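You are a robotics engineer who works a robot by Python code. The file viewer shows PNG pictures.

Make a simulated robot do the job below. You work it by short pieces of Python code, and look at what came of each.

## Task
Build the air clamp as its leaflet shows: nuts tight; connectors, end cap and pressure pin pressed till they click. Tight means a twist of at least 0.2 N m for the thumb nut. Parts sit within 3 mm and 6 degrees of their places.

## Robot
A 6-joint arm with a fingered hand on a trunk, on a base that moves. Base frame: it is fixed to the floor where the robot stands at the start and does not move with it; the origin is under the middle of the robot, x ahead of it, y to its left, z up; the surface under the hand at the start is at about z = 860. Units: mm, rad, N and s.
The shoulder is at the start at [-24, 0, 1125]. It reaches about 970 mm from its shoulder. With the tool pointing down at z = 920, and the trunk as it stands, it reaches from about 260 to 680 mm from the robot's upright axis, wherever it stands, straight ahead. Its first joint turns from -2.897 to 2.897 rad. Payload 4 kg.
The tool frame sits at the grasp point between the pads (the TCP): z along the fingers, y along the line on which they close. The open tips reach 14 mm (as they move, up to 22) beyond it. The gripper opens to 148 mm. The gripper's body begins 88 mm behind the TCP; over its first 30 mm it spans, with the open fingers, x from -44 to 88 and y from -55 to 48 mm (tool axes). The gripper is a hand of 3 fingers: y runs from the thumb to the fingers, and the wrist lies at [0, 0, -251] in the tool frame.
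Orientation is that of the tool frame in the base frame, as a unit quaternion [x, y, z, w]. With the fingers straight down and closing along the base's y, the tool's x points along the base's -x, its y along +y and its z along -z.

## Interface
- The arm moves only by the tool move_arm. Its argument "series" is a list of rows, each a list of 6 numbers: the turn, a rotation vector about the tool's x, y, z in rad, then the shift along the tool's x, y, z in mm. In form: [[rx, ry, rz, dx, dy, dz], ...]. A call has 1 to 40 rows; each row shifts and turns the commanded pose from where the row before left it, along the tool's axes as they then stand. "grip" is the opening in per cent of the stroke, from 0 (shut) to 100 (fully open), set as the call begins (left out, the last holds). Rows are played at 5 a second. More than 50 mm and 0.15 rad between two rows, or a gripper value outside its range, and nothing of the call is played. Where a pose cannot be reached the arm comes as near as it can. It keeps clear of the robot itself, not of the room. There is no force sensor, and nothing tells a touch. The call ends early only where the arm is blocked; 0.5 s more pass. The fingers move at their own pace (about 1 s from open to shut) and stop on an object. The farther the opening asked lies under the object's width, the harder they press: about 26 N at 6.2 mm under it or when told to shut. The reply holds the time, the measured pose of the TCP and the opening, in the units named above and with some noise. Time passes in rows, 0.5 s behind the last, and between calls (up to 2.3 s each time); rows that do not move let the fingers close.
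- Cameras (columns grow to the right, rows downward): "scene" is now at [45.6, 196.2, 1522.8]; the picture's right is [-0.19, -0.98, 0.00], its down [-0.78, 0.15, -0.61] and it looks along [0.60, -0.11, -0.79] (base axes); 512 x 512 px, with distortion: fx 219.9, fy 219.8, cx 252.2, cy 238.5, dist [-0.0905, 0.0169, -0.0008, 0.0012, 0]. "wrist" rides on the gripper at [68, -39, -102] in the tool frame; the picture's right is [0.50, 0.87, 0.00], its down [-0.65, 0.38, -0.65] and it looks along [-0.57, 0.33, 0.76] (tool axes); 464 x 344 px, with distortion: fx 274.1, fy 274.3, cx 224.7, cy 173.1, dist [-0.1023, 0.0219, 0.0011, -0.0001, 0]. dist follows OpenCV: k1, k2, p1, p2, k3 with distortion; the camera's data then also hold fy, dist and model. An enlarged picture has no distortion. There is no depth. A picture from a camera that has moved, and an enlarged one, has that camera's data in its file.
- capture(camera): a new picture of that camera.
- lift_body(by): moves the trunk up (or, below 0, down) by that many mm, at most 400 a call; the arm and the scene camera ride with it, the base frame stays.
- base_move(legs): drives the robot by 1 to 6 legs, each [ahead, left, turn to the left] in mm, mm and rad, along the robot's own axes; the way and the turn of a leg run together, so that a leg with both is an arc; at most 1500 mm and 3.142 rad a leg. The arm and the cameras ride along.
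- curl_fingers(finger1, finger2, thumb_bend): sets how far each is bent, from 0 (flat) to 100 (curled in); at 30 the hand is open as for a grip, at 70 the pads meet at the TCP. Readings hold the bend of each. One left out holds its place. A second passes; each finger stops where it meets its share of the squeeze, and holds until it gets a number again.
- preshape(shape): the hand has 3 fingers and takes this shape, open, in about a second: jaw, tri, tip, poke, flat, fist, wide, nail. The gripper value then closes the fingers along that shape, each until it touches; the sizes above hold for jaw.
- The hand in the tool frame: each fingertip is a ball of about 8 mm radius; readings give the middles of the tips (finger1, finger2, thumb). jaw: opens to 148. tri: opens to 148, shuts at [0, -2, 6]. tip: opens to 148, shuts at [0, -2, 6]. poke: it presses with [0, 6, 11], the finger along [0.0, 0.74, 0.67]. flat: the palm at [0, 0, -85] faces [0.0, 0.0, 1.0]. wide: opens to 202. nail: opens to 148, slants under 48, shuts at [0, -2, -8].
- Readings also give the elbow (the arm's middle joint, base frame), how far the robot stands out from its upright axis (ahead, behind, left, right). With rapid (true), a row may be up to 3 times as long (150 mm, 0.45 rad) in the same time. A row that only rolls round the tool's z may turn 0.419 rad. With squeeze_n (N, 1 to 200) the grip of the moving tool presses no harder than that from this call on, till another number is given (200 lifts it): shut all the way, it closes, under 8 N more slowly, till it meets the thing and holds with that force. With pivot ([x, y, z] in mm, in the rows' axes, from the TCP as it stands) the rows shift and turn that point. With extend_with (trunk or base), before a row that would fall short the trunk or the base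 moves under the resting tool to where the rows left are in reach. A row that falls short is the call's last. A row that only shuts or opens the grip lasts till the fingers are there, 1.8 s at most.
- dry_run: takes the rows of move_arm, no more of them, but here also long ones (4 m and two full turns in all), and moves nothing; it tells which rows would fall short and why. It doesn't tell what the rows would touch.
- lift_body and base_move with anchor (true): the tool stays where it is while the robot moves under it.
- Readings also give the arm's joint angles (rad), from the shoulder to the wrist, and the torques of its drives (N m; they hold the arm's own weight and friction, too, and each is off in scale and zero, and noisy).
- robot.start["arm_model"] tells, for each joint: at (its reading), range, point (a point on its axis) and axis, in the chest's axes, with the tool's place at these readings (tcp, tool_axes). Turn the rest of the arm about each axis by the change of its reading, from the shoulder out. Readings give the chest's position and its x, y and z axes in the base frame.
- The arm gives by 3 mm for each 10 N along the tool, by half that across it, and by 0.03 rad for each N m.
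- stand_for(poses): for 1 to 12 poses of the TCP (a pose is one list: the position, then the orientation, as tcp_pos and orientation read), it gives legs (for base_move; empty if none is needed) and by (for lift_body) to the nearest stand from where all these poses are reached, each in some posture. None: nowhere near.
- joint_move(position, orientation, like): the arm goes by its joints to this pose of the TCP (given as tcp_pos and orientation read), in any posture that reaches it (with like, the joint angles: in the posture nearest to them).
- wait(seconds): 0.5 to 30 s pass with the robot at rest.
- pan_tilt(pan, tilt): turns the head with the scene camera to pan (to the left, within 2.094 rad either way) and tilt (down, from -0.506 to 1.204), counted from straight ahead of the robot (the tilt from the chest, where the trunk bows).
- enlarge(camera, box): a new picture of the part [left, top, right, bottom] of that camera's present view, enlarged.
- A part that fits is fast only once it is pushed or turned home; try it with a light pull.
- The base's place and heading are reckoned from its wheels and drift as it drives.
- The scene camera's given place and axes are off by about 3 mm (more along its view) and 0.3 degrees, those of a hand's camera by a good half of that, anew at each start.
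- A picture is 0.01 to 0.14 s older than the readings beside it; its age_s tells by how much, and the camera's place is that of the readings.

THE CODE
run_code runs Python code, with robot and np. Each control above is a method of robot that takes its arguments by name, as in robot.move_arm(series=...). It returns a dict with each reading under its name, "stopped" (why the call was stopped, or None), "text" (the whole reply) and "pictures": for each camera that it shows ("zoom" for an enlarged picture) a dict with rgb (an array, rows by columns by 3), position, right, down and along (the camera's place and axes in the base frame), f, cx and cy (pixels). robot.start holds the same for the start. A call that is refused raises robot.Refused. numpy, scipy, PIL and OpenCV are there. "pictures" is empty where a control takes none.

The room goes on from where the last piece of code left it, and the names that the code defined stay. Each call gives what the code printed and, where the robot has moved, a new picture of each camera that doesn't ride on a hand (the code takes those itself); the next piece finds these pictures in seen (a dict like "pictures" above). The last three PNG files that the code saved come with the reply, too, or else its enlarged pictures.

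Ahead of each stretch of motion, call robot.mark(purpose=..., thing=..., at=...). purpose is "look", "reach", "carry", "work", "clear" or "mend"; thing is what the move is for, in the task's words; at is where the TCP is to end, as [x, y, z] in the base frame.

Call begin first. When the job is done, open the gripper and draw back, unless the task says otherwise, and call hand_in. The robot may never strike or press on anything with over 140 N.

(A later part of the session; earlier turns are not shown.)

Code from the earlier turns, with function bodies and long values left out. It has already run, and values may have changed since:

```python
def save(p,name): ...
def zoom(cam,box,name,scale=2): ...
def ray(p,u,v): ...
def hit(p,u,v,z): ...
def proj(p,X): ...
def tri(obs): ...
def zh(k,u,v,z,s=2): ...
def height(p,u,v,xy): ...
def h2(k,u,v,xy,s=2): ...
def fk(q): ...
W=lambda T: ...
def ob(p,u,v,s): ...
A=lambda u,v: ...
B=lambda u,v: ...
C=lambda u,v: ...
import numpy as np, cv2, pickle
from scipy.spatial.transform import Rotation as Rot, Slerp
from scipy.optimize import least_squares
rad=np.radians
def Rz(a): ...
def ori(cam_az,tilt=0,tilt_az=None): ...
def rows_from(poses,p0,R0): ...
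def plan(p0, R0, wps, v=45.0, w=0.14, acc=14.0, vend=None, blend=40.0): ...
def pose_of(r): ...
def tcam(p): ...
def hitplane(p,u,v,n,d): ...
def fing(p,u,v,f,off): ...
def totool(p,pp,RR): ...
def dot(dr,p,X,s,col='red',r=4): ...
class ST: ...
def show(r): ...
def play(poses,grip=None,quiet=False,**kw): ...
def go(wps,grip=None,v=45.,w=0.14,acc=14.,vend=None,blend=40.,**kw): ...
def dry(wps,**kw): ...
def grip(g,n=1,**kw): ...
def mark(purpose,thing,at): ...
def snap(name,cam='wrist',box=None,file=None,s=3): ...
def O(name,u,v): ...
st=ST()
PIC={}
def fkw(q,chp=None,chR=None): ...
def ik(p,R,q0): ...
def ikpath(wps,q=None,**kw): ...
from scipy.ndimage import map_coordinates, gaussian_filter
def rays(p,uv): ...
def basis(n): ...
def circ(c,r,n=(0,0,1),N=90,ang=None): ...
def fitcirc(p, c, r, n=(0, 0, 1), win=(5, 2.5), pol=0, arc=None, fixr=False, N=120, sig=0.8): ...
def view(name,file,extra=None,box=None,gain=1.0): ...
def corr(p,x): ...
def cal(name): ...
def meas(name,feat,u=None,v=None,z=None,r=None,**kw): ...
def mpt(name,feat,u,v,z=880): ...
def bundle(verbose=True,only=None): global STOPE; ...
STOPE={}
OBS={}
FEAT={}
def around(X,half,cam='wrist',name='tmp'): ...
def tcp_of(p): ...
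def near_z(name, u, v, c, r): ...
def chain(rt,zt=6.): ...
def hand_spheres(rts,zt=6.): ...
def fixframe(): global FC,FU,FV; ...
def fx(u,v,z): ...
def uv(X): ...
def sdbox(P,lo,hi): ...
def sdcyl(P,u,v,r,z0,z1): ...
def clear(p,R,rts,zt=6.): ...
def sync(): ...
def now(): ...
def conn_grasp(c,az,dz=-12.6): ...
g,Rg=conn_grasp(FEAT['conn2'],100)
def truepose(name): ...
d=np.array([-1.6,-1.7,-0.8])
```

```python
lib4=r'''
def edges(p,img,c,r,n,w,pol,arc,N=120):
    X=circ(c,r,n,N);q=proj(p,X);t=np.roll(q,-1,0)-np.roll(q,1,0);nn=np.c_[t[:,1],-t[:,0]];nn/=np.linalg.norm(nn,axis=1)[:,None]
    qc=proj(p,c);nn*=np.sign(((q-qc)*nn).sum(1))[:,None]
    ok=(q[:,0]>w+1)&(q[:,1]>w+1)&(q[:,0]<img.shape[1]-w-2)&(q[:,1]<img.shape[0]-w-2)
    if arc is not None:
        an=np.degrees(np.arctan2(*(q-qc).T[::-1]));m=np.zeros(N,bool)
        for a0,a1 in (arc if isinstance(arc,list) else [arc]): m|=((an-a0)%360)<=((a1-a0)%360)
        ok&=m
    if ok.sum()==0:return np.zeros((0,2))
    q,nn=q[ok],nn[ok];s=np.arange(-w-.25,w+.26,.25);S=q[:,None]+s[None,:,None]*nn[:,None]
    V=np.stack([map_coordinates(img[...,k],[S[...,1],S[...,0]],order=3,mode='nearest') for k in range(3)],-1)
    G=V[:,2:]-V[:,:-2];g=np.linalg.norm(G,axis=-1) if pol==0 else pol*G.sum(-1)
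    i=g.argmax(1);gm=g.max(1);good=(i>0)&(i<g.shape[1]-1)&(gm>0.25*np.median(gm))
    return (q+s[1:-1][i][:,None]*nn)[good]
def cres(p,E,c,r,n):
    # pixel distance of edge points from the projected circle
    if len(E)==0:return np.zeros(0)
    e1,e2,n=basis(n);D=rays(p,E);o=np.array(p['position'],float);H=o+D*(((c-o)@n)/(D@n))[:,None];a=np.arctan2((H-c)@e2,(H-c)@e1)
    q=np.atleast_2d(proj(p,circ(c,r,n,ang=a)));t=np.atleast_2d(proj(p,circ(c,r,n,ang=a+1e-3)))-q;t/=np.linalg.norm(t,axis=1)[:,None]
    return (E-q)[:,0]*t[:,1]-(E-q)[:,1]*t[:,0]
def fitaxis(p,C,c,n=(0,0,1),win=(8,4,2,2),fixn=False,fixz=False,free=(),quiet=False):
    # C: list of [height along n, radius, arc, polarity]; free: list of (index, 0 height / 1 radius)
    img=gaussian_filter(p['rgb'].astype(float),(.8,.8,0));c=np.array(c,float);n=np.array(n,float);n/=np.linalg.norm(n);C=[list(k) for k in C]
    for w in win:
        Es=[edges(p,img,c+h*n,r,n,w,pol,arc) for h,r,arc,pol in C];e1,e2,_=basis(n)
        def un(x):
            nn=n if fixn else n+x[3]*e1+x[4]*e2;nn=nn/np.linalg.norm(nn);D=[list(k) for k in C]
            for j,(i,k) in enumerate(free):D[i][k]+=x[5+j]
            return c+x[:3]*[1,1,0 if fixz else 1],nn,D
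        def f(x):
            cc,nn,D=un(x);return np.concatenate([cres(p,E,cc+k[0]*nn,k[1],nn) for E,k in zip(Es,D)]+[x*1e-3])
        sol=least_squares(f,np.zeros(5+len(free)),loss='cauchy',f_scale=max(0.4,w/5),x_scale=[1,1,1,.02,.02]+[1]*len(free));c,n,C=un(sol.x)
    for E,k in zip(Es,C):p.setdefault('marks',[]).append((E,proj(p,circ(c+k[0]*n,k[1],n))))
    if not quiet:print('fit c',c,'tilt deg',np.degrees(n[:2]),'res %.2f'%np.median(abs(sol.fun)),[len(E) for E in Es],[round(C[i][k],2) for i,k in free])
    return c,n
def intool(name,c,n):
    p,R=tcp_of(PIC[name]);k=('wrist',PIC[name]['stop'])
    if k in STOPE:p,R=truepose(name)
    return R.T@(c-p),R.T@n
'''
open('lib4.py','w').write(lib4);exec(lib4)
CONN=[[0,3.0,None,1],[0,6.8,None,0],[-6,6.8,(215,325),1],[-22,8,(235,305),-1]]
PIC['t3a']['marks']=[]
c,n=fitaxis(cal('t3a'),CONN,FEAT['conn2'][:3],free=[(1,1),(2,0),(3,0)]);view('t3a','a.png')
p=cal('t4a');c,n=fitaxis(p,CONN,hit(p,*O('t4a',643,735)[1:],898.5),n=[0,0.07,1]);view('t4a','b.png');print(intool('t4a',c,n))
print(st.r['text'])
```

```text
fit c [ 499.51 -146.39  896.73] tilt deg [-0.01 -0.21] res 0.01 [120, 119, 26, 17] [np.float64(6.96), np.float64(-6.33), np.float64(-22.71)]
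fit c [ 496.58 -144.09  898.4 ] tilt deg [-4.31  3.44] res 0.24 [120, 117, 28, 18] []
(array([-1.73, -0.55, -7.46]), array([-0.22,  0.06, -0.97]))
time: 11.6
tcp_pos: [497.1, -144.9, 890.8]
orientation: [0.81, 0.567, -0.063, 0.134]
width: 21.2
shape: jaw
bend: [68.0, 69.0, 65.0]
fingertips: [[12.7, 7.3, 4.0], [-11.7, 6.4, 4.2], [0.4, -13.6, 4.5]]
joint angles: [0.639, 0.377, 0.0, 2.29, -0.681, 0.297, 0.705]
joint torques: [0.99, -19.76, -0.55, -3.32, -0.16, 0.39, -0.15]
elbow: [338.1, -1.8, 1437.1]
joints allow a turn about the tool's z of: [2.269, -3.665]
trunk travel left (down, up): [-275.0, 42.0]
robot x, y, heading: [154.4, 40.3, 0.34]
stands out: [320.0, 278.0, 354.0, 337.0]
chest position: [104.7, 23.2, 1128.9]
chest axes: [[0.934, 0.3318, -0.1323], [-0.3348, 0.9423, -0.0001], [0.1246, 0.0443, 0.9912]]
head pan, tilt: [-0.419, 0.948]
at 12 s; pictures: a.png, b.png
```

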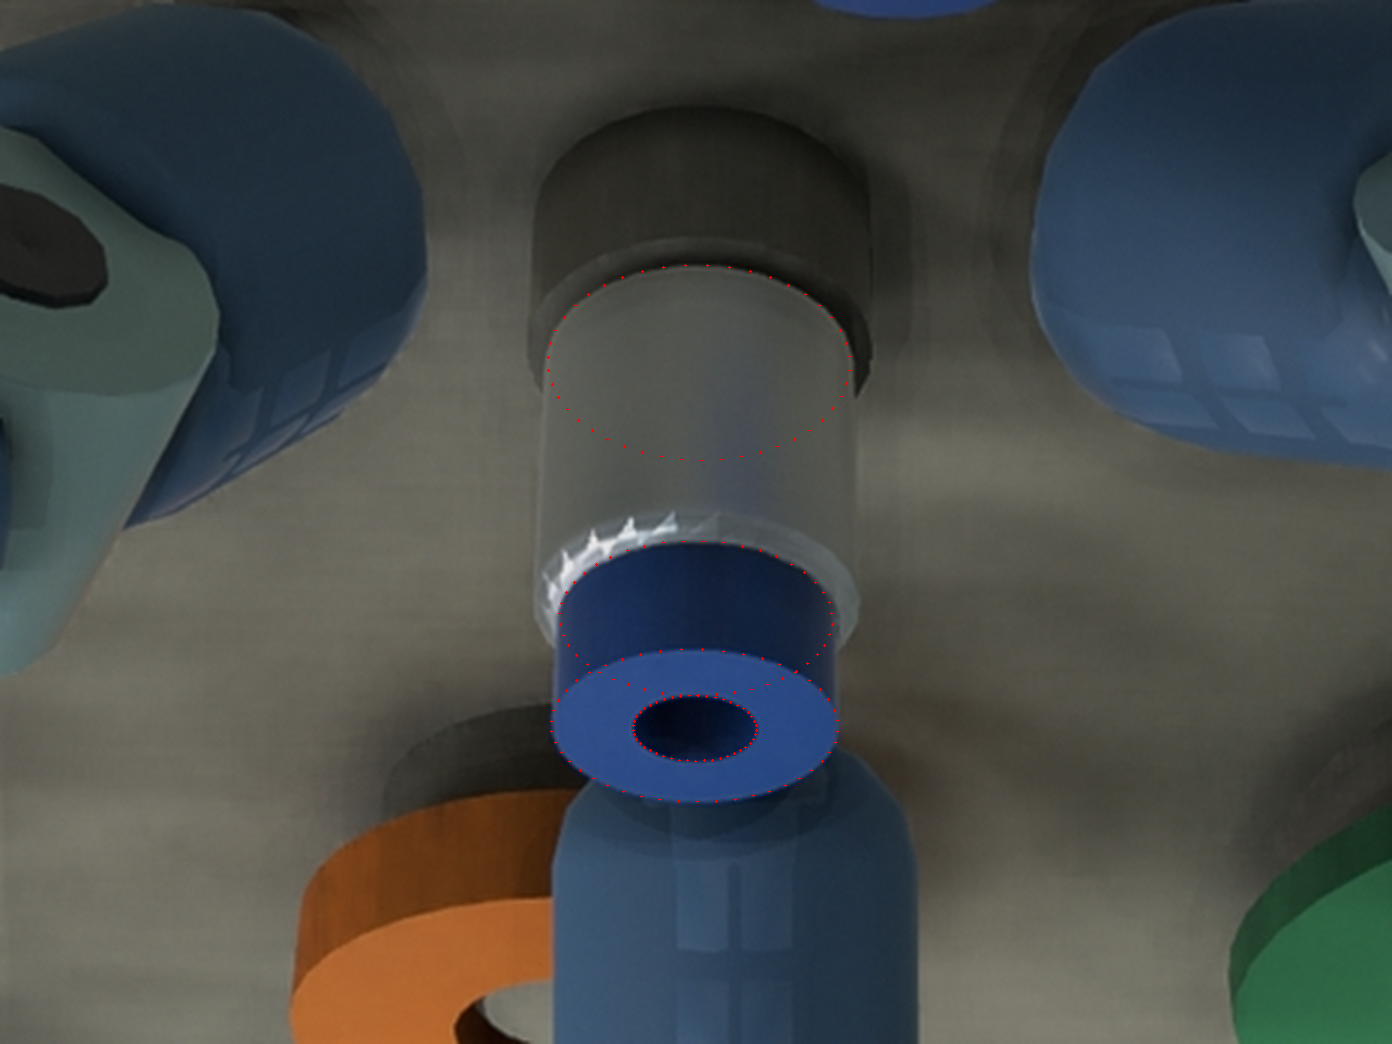

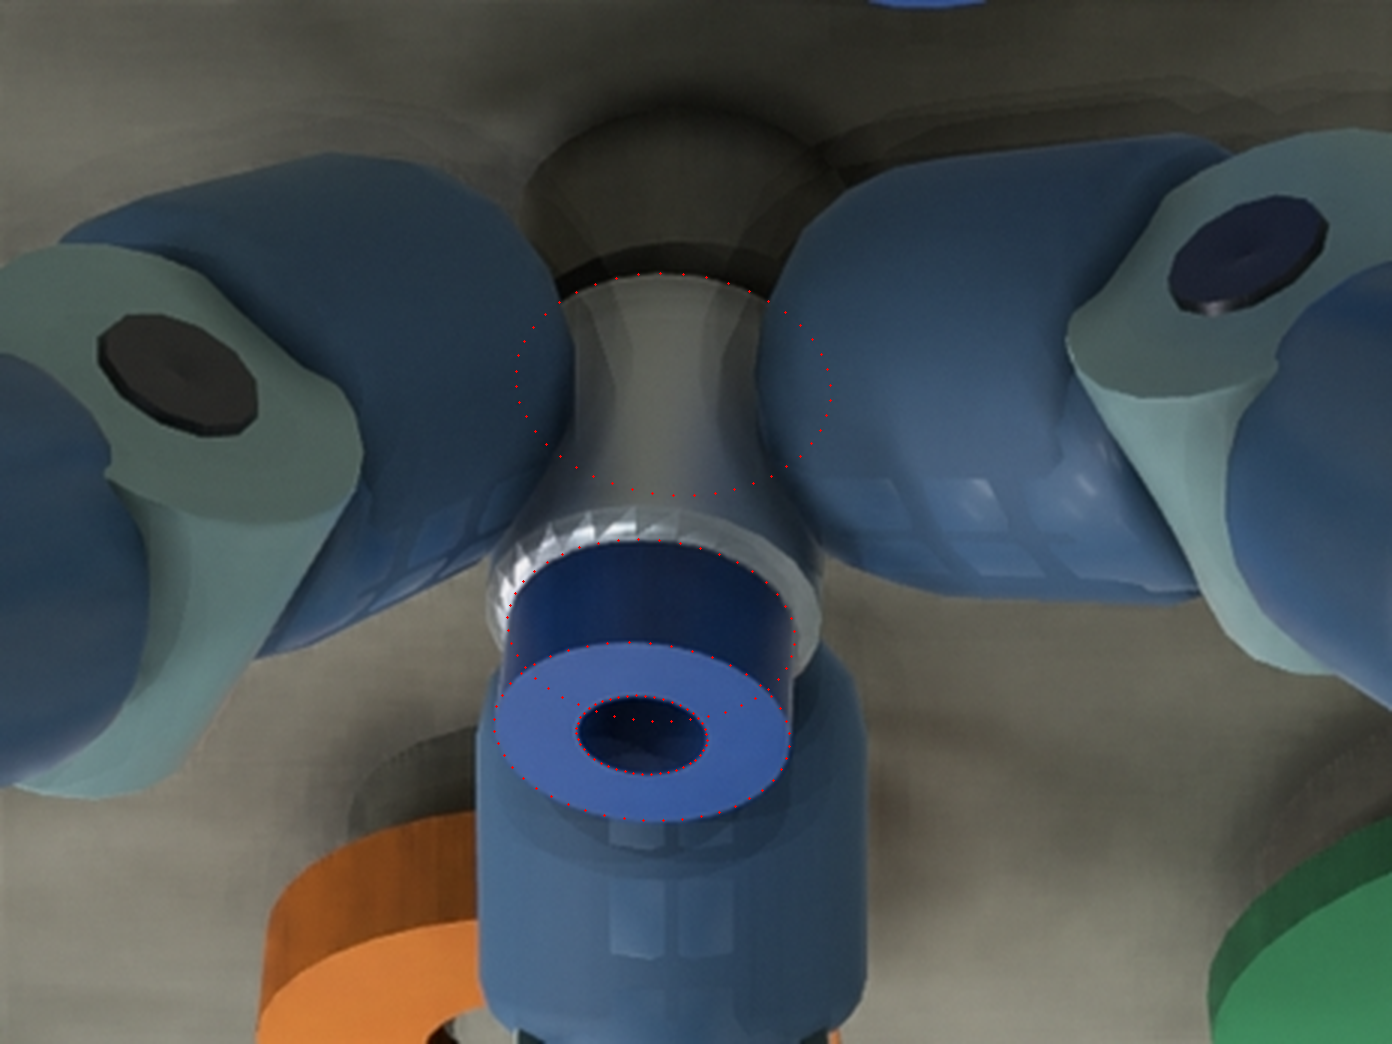

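```python
CONN=[[0,2.93,None,1],[0,6.8,None,0],[-6.18,6.8,(215,325),1],[-22.2,7.85,(240,300),-1]]
mark('carry','connector',st.p+[0,0,30])
play([(st.p+[0,0,z],st.R) for z in (2,6,12,20,27,30)])
now()
p=snap('t5a',box=[150,85,290,190],file='a.png')
p=cal('t5a');pp,R=tcp_of(PIC['t5a'])
c,n=fitaxis(p,CONN,pp+R@[-1.7,-.5,-7.5],n=R@[-.22,.06,-.97],win=(14,8,4,2,2));view('t5a','a.png');print(intool('t5a',c,n))
```

```text
t 13.2 tcp [ 497.9 -143.7  922.6] err [0.71 1.87 3.36] rot err deg [ 0.03 -0.03  0.08] w 20.8 stopped None
  tips [[12.7, 7.3, 4.0], [-11.7, 6.4, 4.2], [0.4, -13.6, 4.5]] q [0.644, 0.293, 0.0, 2.285, -0.536, 0.367, 0.548] tau [0.46, -18.37, -0.58, -3.82, -0.13, 0.25, -0.15]
settled [ 497.65 -143.57  922.33] err [0.45 2.   3.09] [-0.02 -0.15 -0.1 ]
fit c [ 495.97 -142.76  929.78] tilt deg [-5.09  4.56] res 0.01 [120, 119, 29, 15] []
(array([-1.74, -0.72, -7.44]), array([-0.21,  0.04, -0.98]))
at 13 s; pictures: scene, a.png
```

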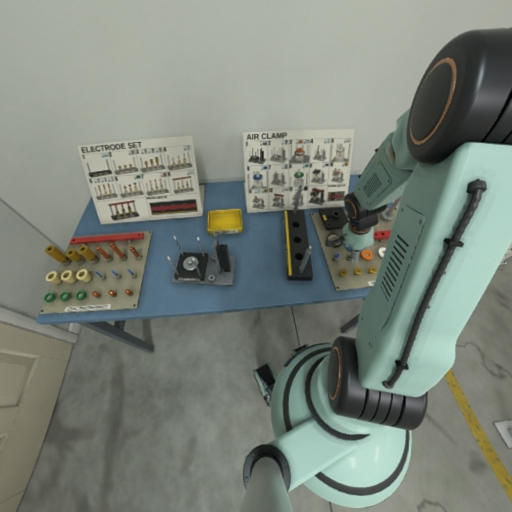

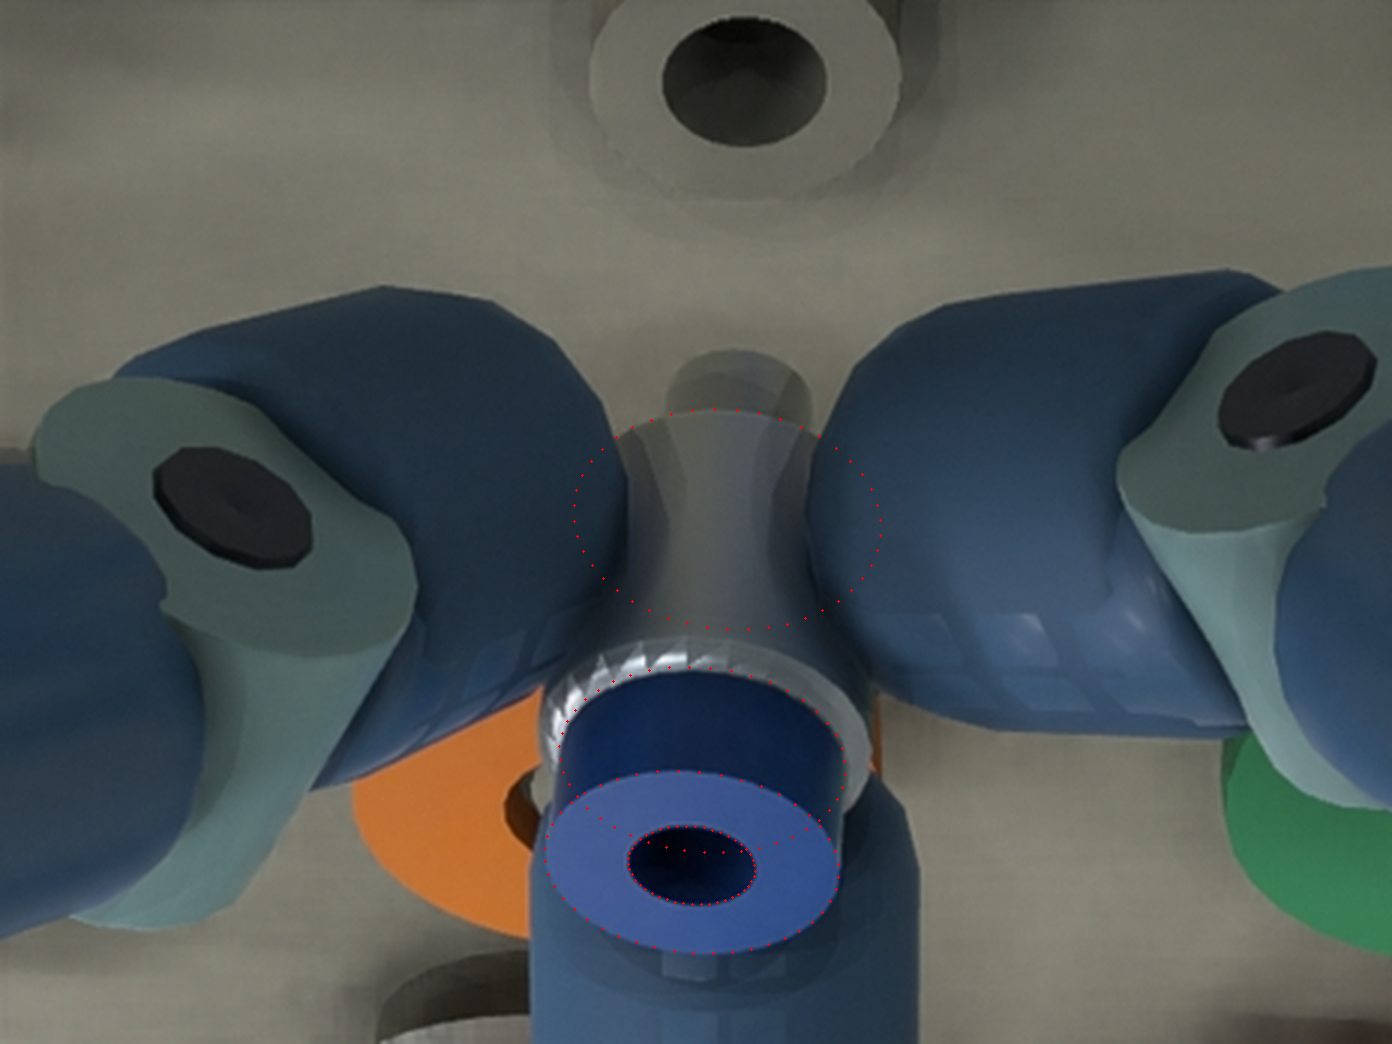

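```python
ct,nt=intool('t5a',c,n)
meas('t5a','hold2',745,82,876,4.5,pol=1)
def align(R,nt,target=(0,0,1)):
    a=R@nt;t=np.array(target,float)/np.linalg.norm(target);ax=np.cross(a,t);s=np.linalg.norm(ax)
    return Rot.from_rotvec(ax/s*np.arcsin(s)).as_matrix()@R
def lean(t,az): return np.array([np.sin(rad(t))*np.cos(rad(az)),np.sin(rad(t))*np.sin(rad(az)),np.cos(rad(t))])
fixframe();s1=FEAT['s1'][:3].copy();print(s1,FC,uv(s1))
s1[2]=FC[2]-118
res=[]
for az in range(170,225,5):
    for t,ta in [(0,0)]+[(3,a) for a in (160,180,200,220)]:
        R=align(ori(az,12),nt,lean(t,ta));nn=R@nt
        cl=[clear(s1+nn*22.2+[0,0,h]-R@ct,R,14,4) for h in (1,30,60,100)]
        m=min(cl,key=lambda k:k[0][1][0]);res.append((m[0][1][0],az,t,ta,m))
for r_ in sorted(res,reverse=True)[:8]:print(r_)
for r_ in sorted([r_ for r_ in res if r_[2]==0],reverse=True)[:3]:print(r_)
```

```text
t5a hold2 [ 498.78 -143.42  876.  ] r 4.70 res 0.04 n 120
[452.74 329.83 885.8 ] [ 499.96  396.04 1002.33] [ 71.36 -38.99 885.8 ]
(1.0, 195, 3, 220, [('post', (1.0, 'p')), ('FR', (1.4, 'p')), ('block', (5.2, 'f'))])
(0.7, 205, 3, 180, [('post', (0.7, 'p')), ('FR', (1.9, 'p')), ('block', (7.6, 'f'))])
(0.7, 200, 3, 180, [('FR', (0.7, 'p')), ('post', (1.5, 'p')), ('block', (6.2, 'f'))])
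(0.7, 195, 3, 200, [('FR', (0.7, 'p')), ('post', (2.2, 'p')), ('block', (5.0, 'f'))])
(0.5, 200, 3, 200, [('post', (0.5, 'p')), ('FR', (2.3, 'p')), ('block', (6.4, 'f'))])
(-0.1, 205, 3, 160, [('FR', (-0.1, 'p')), ('post', (1.2, 'p')), ('block', (7.4, 'f'))])
(-0.3, 210, 3, 160, [('post', (-0.3, 'p')), ('FR', (0.3, 'p')), ('block', (7.2, 'f'))])
(-0.4, 195, 3, 180, [('FR', (-0.4, 'p')), ('post', (2.9, 'p')), ('block', (4.8, 'f'))])
(-3.0, 200, 0, 0, [('FR', (-3.0, 'p')), ('post', (-2.7, 'p')), ('block', (6.1, 'f'))])
(-4.0, 170, 0, 0, [('FR', (-4.0, 'p')), ('block', (-1.2, 'f')), ('post', (4.1, 'p'))])
(-4.3, 195, 0, 0, [('FR', (-4.3, 'p')), ('post', (-2.7, 'p')), ('block', (4.7, 'f'))])
at 13 s; pictures: none, as the robot has not moved
```

```python
Ri=align(ori(197,12),nt,lean(5,200));nn=Ri@nt
seat=s1+nn*22.2-Ri@ct
print(seat,np.degrees(np.arccos(-Ri[2,2])),[clear(seat+[0,0,h],Ri,14,4) for h in (1,40,80,120,160)])
wps=[(st.p+[15,10,110],ori(110,12)),([545,50,1085],ori(140,8)),([505,270,1085],ori(180,12)),(seat+[-5,0,175],Ri),(seat+[0,0,80],Ri)]
pl=plan(st.p,st.R,wps)
print(min([clear(p,R,14,4)[0] for p,R in pl],key=lambda k:k[1][0]))
ikpath(wps,q=np.array(st.r['joint angles']))
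dry(wps+[(seat,Ri)])
```

```text
[451.63 330.42 898.91] 17.06862830108152 [[('FR', (4.9, 'p')), ('post', (5.1, 'p')), ('block', (5.7, 'f'))], [('post', (5.5, 'p')), ('FR', (13.7, 'f')), ('anvil', (26.1, 'f'))], [('post', (13.1, 'f')), ('FR', (17.8, 'f')), ('anvil', (26.1, 'f'))], [('post', (13.1, 'f')), ('FR', (20.6, 'f')), ('anvil', (31.2, 'f'))], [('post', (20.4, 'f')), ('FR', (48.7, 'f')), ('anvil', (56.1, 'f'))]]
('post', (13.1, 'f'))
1 [ 499.01 -144.35  932.59] [ 0.65  0.27  0.    2.28 -0.46  0.39  0.44] 0.0
2 [ 502.65 -141.92  959.3 ] [ 0.67  0.21  0.    2.25 -0.33  0.46  0.26] 0.0
3 [ 508.14 -137.78  998.94] [ 0.68  0.13  0.    2.2  -0.19  0.58  0.04] 0.0
4 [ 514.54 -119.25 1029.84] [ 0.66  0.07  0.    2.16 -0.12  0.68 -0.08] 0.0
5 [ 521.66  -82.01 1045.33] [ 0.57  0.03  0.    2.15 -0.11  0.73 -0.13] 0.0
6 [ 528.92  -40.94 1057.67] [ 0.48 -0.    0.    2.13 -0.1   0.78 -0.15] 0.0
7 [ 536.18    0.13 1070.01] [ 0.38 -0.02  0.    2.1  -0.09  0.83 -0.18] 0.0
8 [ 541.42   41.38 1080.69] [ 0.28 -0.02  0.    2.07 -0.09  0.87 -0.21] 0.0
9 [ 538.86   83.35 1084.94] [ 0.17 -0.04  0.    2.07 -0.1   0.87 -0.22] 0.0
10 [ 531.22  125.78 1085.  ] [ 0.05 -0.05  0.    2.08 -0.13  0.86 -0.22] 0.0
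11 [ 523.5   168.22 1085.  ] [-0.06 -0.04  0.    2.08 -0.16  0.84 -0.22] 0.0
12 [ 515.79  210.66 1085.  ] [-0.18 -0.03  0.    2.06 -0.19  0.84 -0.22] 0.0
13 [ 506.75  251.92 1084.64] [-0.28 -0.    0.    2.04 -0.22  0.83 -0.24] 0.0
14 [ 489.11  285.5  1081.94] [-0.39  0.    0.    2.05 -0.28  0.81 -0.22] 0.0
15 [ 464.46  312.01 1076.61] [-0.5  -0.    0.    2.09 -0.37  0.78 -0.18] 0.0
16 [ 450.09  327.83 1056.23] [-0.57  0.03  0.    2.13 -0.45  0.71 -0.13] 0.0
17 [ 449.5   330.42 1019.45] [-0.56  0.1   0.    2.17 -0.51  0.62 -0.05] 0.0
18 [450.92 330.42 992.42] [-0.56  0.15  0.    2.2  -0.57  0.55  0.01] 0.0
19 [451.63 330.42 978.91] [-0.55  0.18  0.    2.21 -0.61  0.51  0.05] 0.0
21 every row is in reach
fingertips at the last pose, as now bent (base frame): [[445.0, 341.0, 893.0], [466.0, 335.0, 901.0], [451.0, 318.0, 895.0]]
at 13 s; pictures: scene
```

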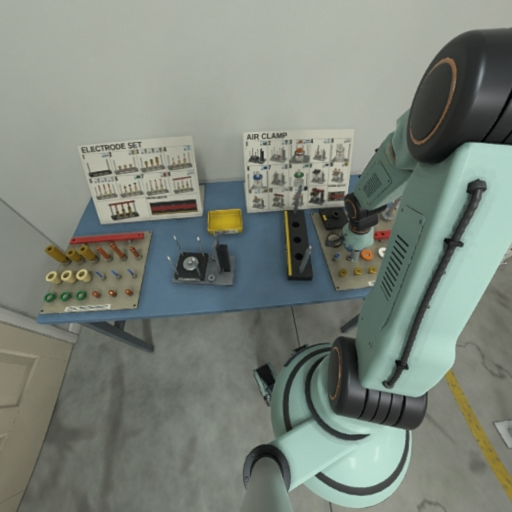

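```python
st.p=st.p+[0.7,1.0,2.0]
mark('carry','connector',seat)
go(wps)
now()
snap('f1',file='a.png')
snap('f1a',box=around(s1,55),file='b.png')
snap('f1s',cam='scene',box=[150,200,250,300],file='c.png',s=2.5);
```

```text
t 17.3 tcp [451.1 333.6 978.8] err [-0.53  3.18 -0.11] rot err deg [-0.18  0.47  0.05] w 20.8 stopped None
  tips [[10.9, 5.5, 3.6], [-11.7, 6.4, 4.2], [0.4, -13.6, 4.5]] q [-0.555, 0.183, 0.0, 2.199, -0.592, 0.52, 0.038] tau [-1.01, -18.07, -0.7, -4.34, -0.33, 0.02, -0.09]
settled [450.61 332.76 979.36] err [-1.03  2.34  0.45] [-0.18  0.48 -0.14]
at 17 s; pictures: scene, a.png, b.png, c.png
```

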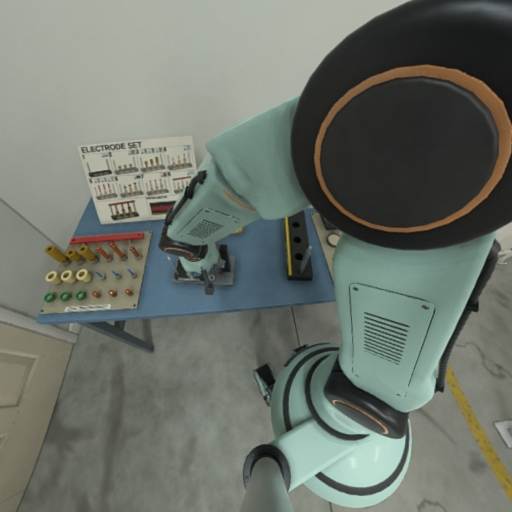

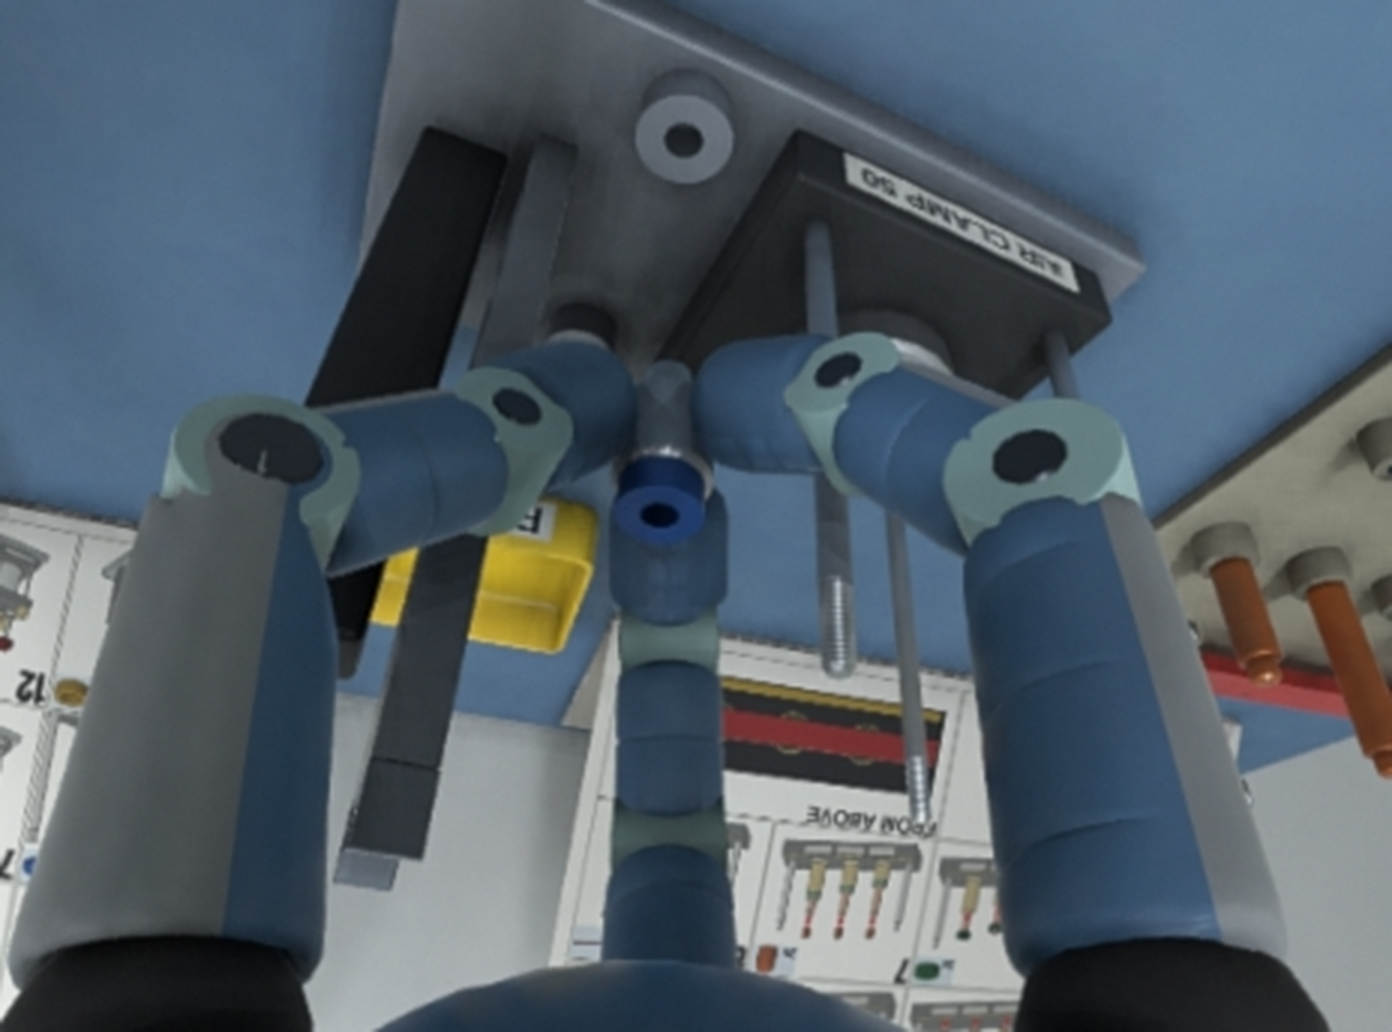

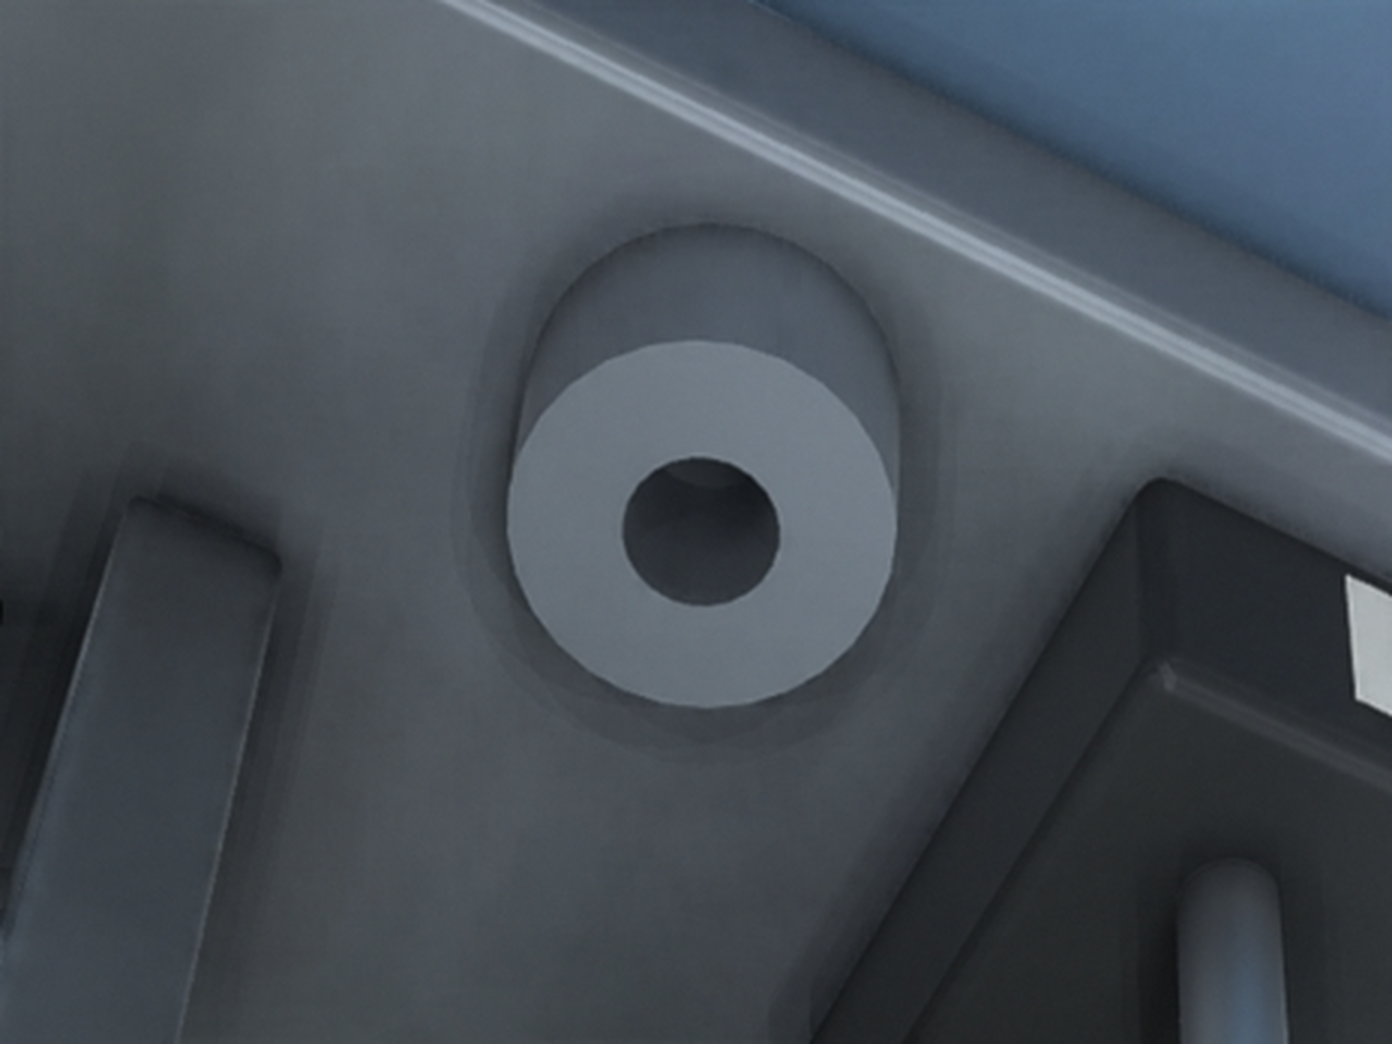

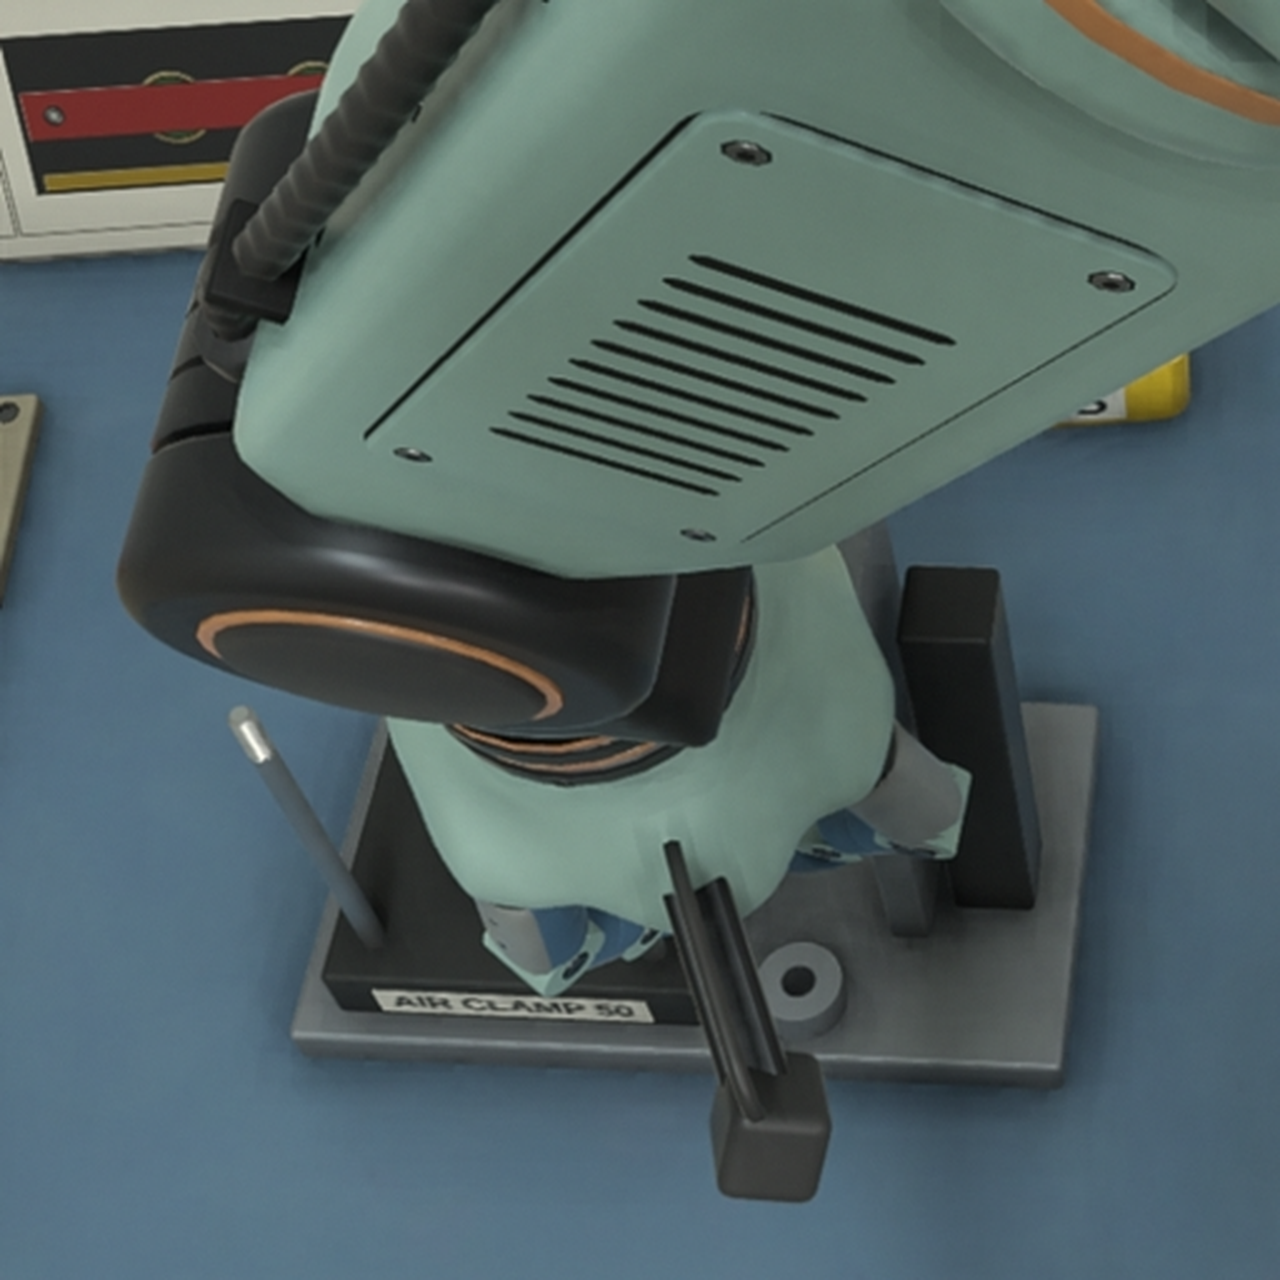

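```python
meas('f1a','s1',701,531,pol=1)
meas('f1a','s1o',701,524,FEAT['s1'][2],11,pol=-1)
meas('zwfix2','s1o',987,391,FEAT['s1'][2],11,pol=-1);meas('zfix','s1o',816,884,FEAT['s1'][2],11,pol=-1,win=(3,2))
snap('f1b',box=[235,170,375,290],file='a.png')
snap('f1c',box=[150,85,290,190])
p=cal('f1c');pp,R=tcp_of(PIC['f1c'])
c,n=fitaxis(p,CONN[:3],pp+R@ct,n=R@nt,win=(10,6,4,2,2));print(intool('f1c',c,n),ct,nt)
view('f1c','b.png',gain=1.6)
snap('f1d',box=[290,50,410,140],file='c.png');
```

```text
f1a s1 [451.45 329.81 885.8 ] r 4.40 res 0.08 n 120
f1a s1o [451.44 329.81 885.8 ] r 10.86 res 0.13 n 120
zwfix2 s1o [452.76 329.82 885.8 ] r 10.94 res 0.03 n 120
zfix s1o [452.69 329.82 885.8 ] r 10.95 res 0.04 n 120
fit c [449.9  331.71 986.84] tilt deg [-6.14 -0.35] res 0.01 [120, 117, 28] []
(array([-1.63, -0.57, -7.38]), array([-0.17,  0.05, -0.98])) [-1.74 -0.72 -7.44] [-0.21  0.04 -0.98]
at 17 s; pictures: a.png, b.png, c.png
```

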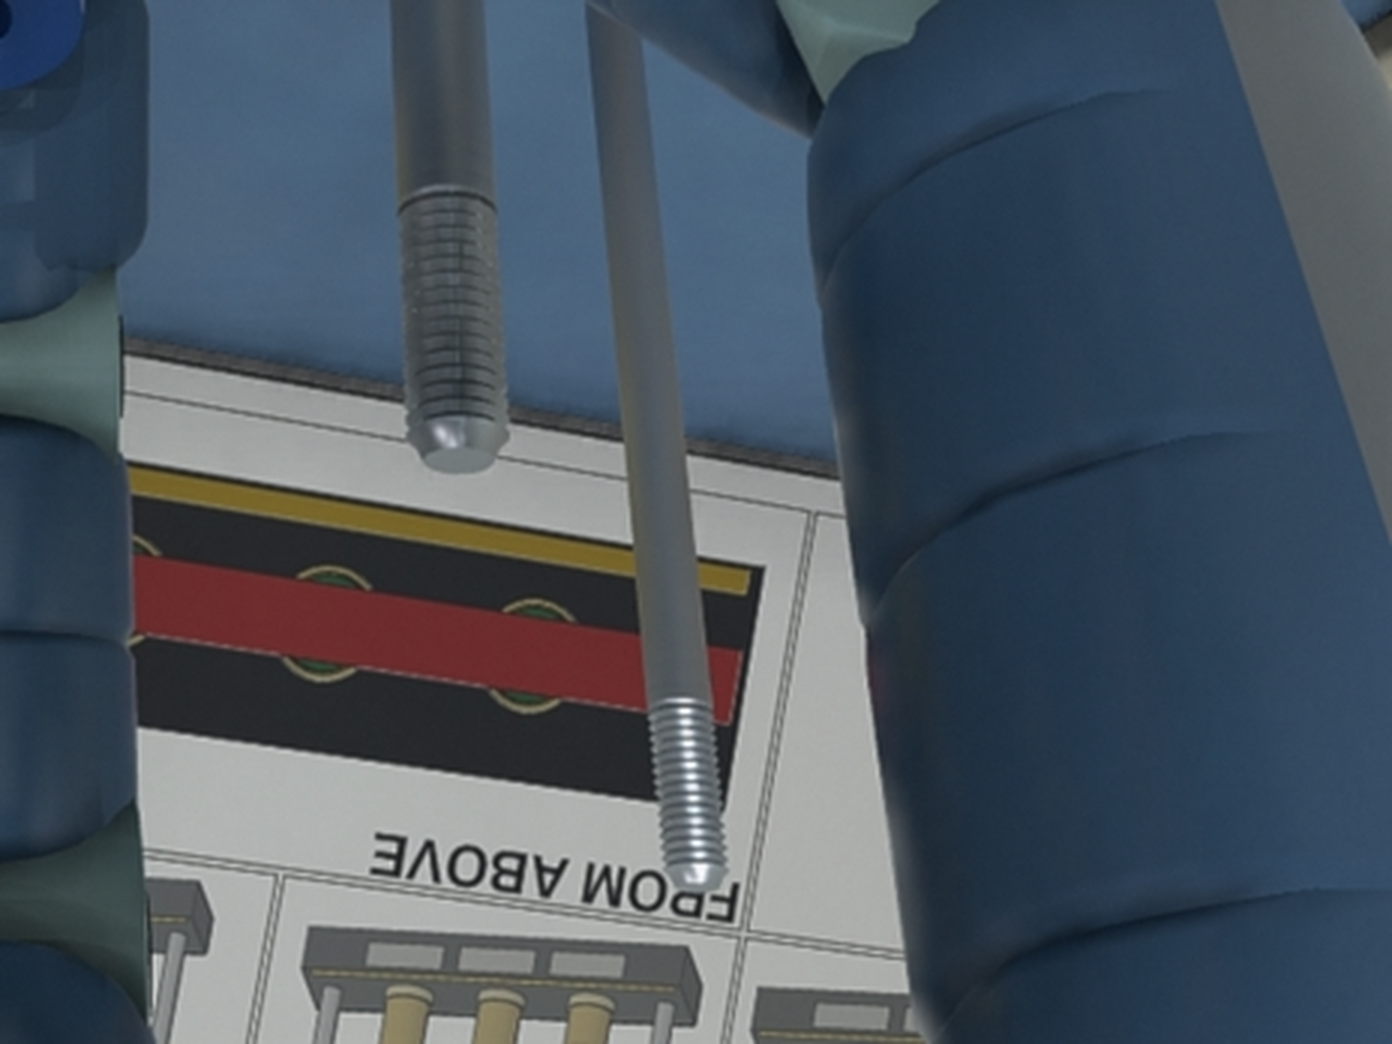

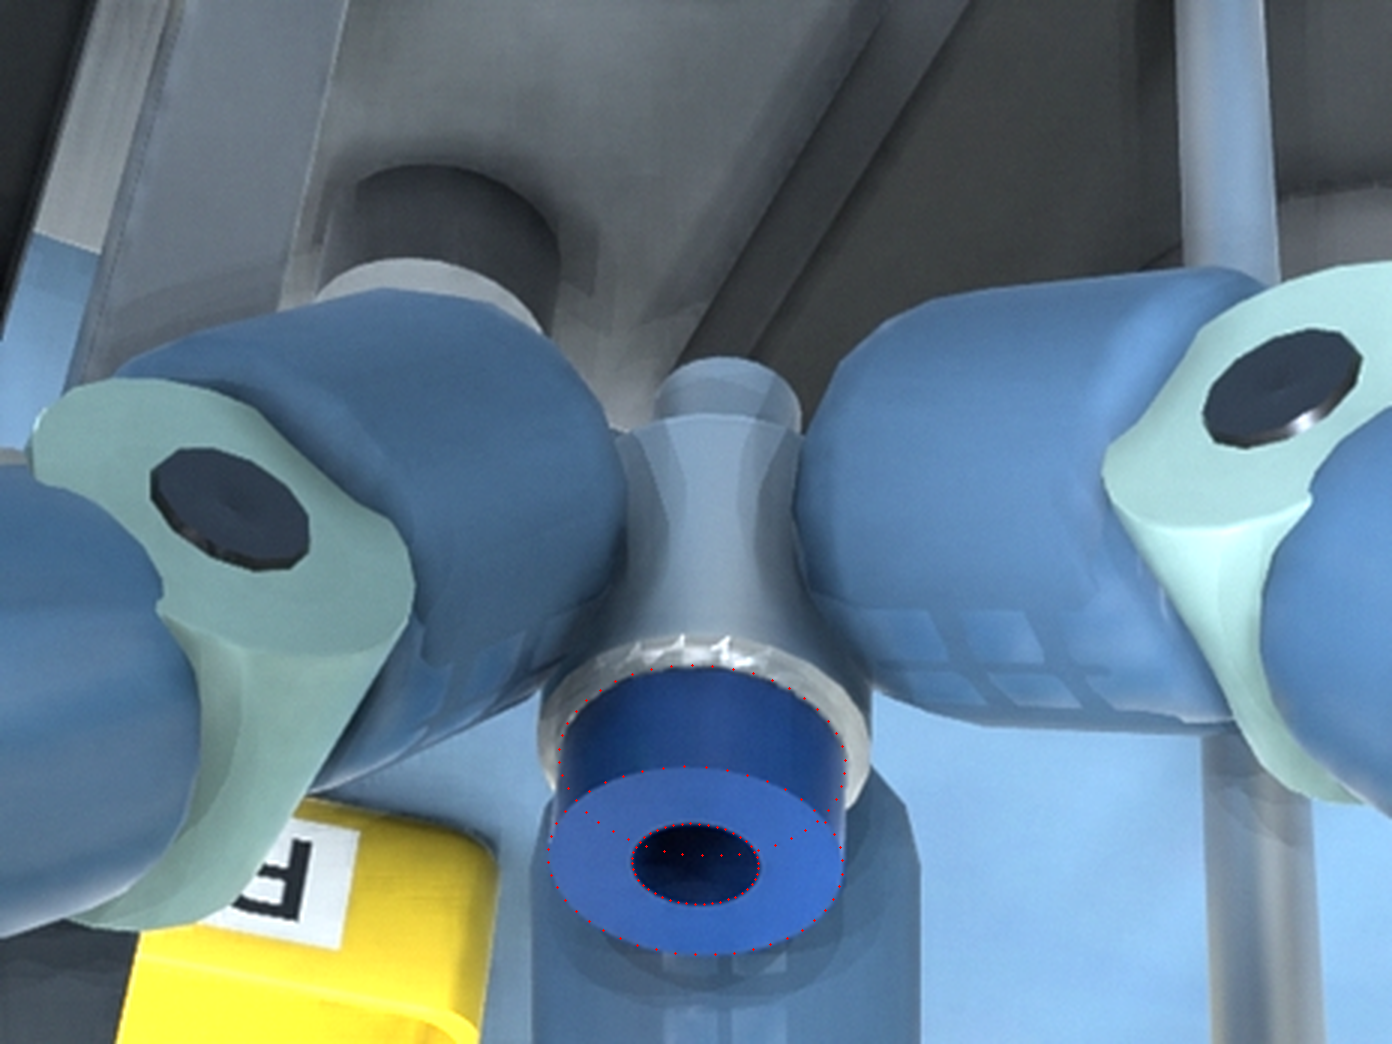

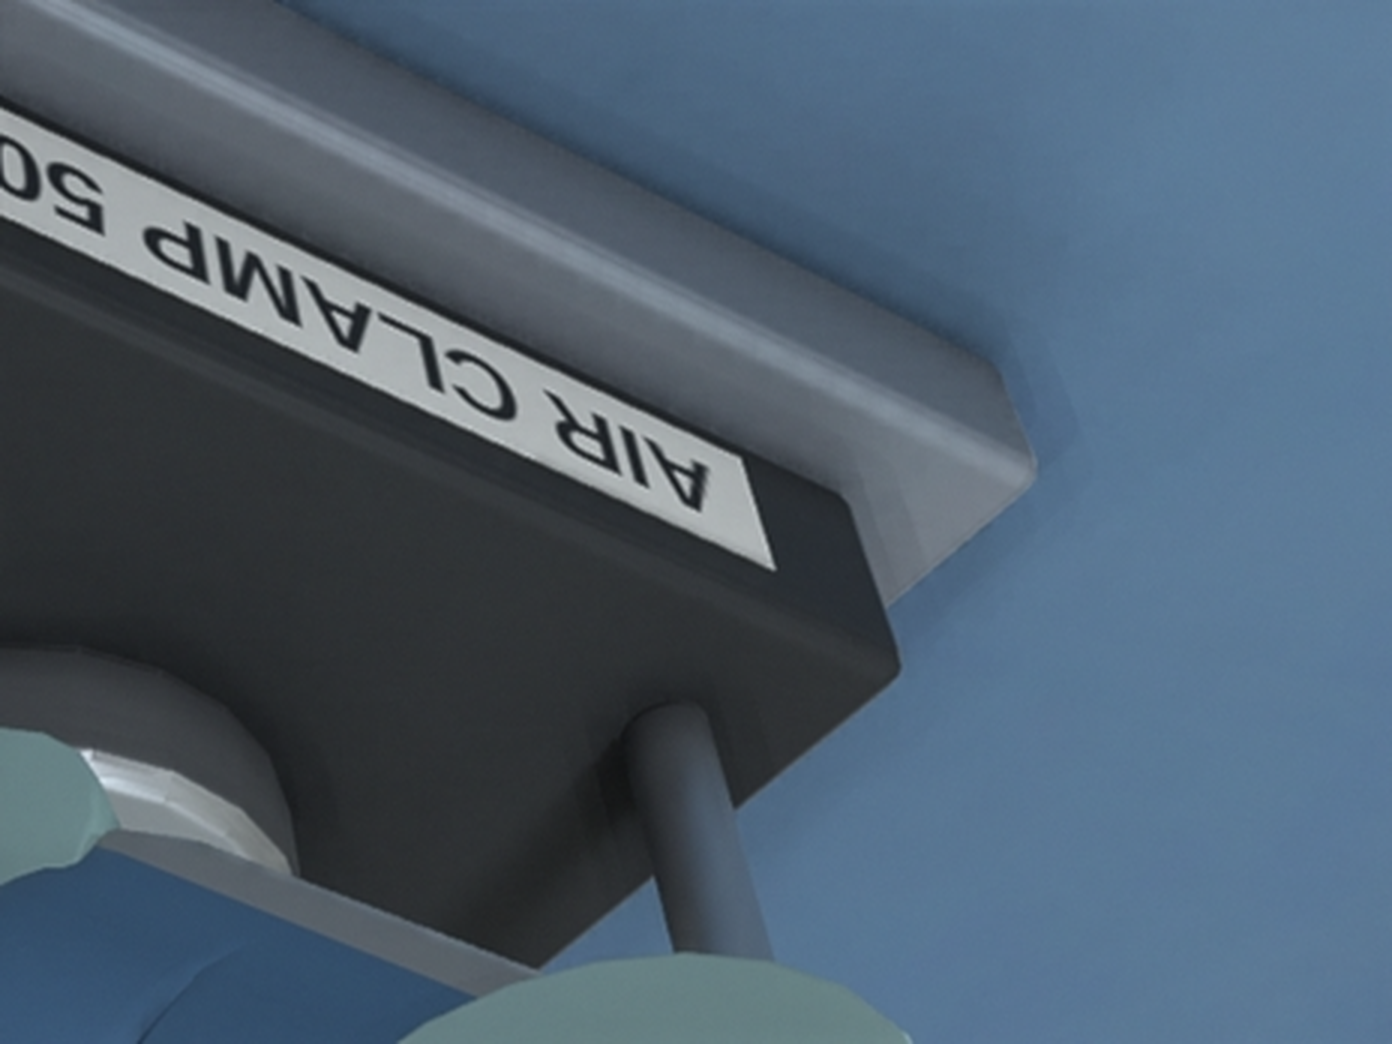

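```python
mpt('f1b','FR',459,459);mpt('f1b','BL',696,885);mpt('f1d','plFL',1030,472)
src=open('lib3.py').read().replace("np.tile([.35]*3+[.0012]*3","np.tile([.55]*3+[.0018]*3").replace("er/0.4]","er/(0.5 if o[2] is None or o[2]<15 else 0.25)]")
open('lib3.py','w').write(src);exec(src)
bundle(only=['conn1','conn2','s1','s1o','FR','BL','FL','BR','spig']);print(fixframe(),FC)
PIC['f1c']['marks']=[]
p=cal('f1c');c,n=fitaxis(p,CONN,c,n,win=(10,6,4,2,2))
c,n=fitaxis(p,CONN+[[-30.2,3.6,(200,340),-1]],c,n,win=(6,4,2,2),free=[(4,0),(4,1)]);view('f1c','a.png',gain=1.6,box=(500,250,950,1000))
print(intool('f1c',c,n))
print([round(near_z('f1a',702,v,FEAT['s1'],11),1) for v in (340,223)])
```

```text
wrist [ 0.69 -1.31  0.79  2.61  1.9   2.24] sd [0.78 1.38 1.15 1.91 2.24 1.96]
scene [ 0.41 -4.78  0.24  4.09 -1.25 -5.32] cost 20.1 129
  conn2 [ 499.11 -143.95  897.76    2.93] sd [0.88 0.92 1.72]
  conn1 [497.77 -92.13 897.63   2.84] sd [0.82 0.85 1.77]
  s1 [452.44 329.94 884.52   4.4 ] sd [0.93 0.81 1.97]
  FL [ 468.28  436.01 1001.39    1.  ] sd [1.18 1.15 1.96]
  FR [ 459.58  364.96 1002.1     1.  ] sd [0.99 0.89 1.76]
  BL [ 539.13  427.35 1001.94    1.  ] sd [1.18 1.12 1.82]
  BR [ 530.91  356.41 1001.72    1.  ] sd [1.11 1.08 2.11]
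  spig [499.69 396.87 913.9    1.  ] sd [1.23 1.13 2.34]
  s1o [452.46 329.94 884.47  10.91] sd [0.93 0.81 1.97]
   big zwfix FR [0.53 0.16] 0.0
-6.848625639219159 [ 499.47  396.19 1001.79]
fit c [450.41 331.69 986.1 ] tilt deg [-6.06 -0.36] res 0.01 [120, 117, 28, 16] []
fit c [450.41 331.69 986.1 ] tilt deg [-6.05 -0.37] res 0.02 [120, 117, 28, 16, 40] [np.float64(-31.15), np.float64(3.93)]
(array([-1.62, -0.57, -6.75]), array([-0.17,  0.05, -0.98]))
[884.7, 872.8]
at 17 s; pictures: a.png
```

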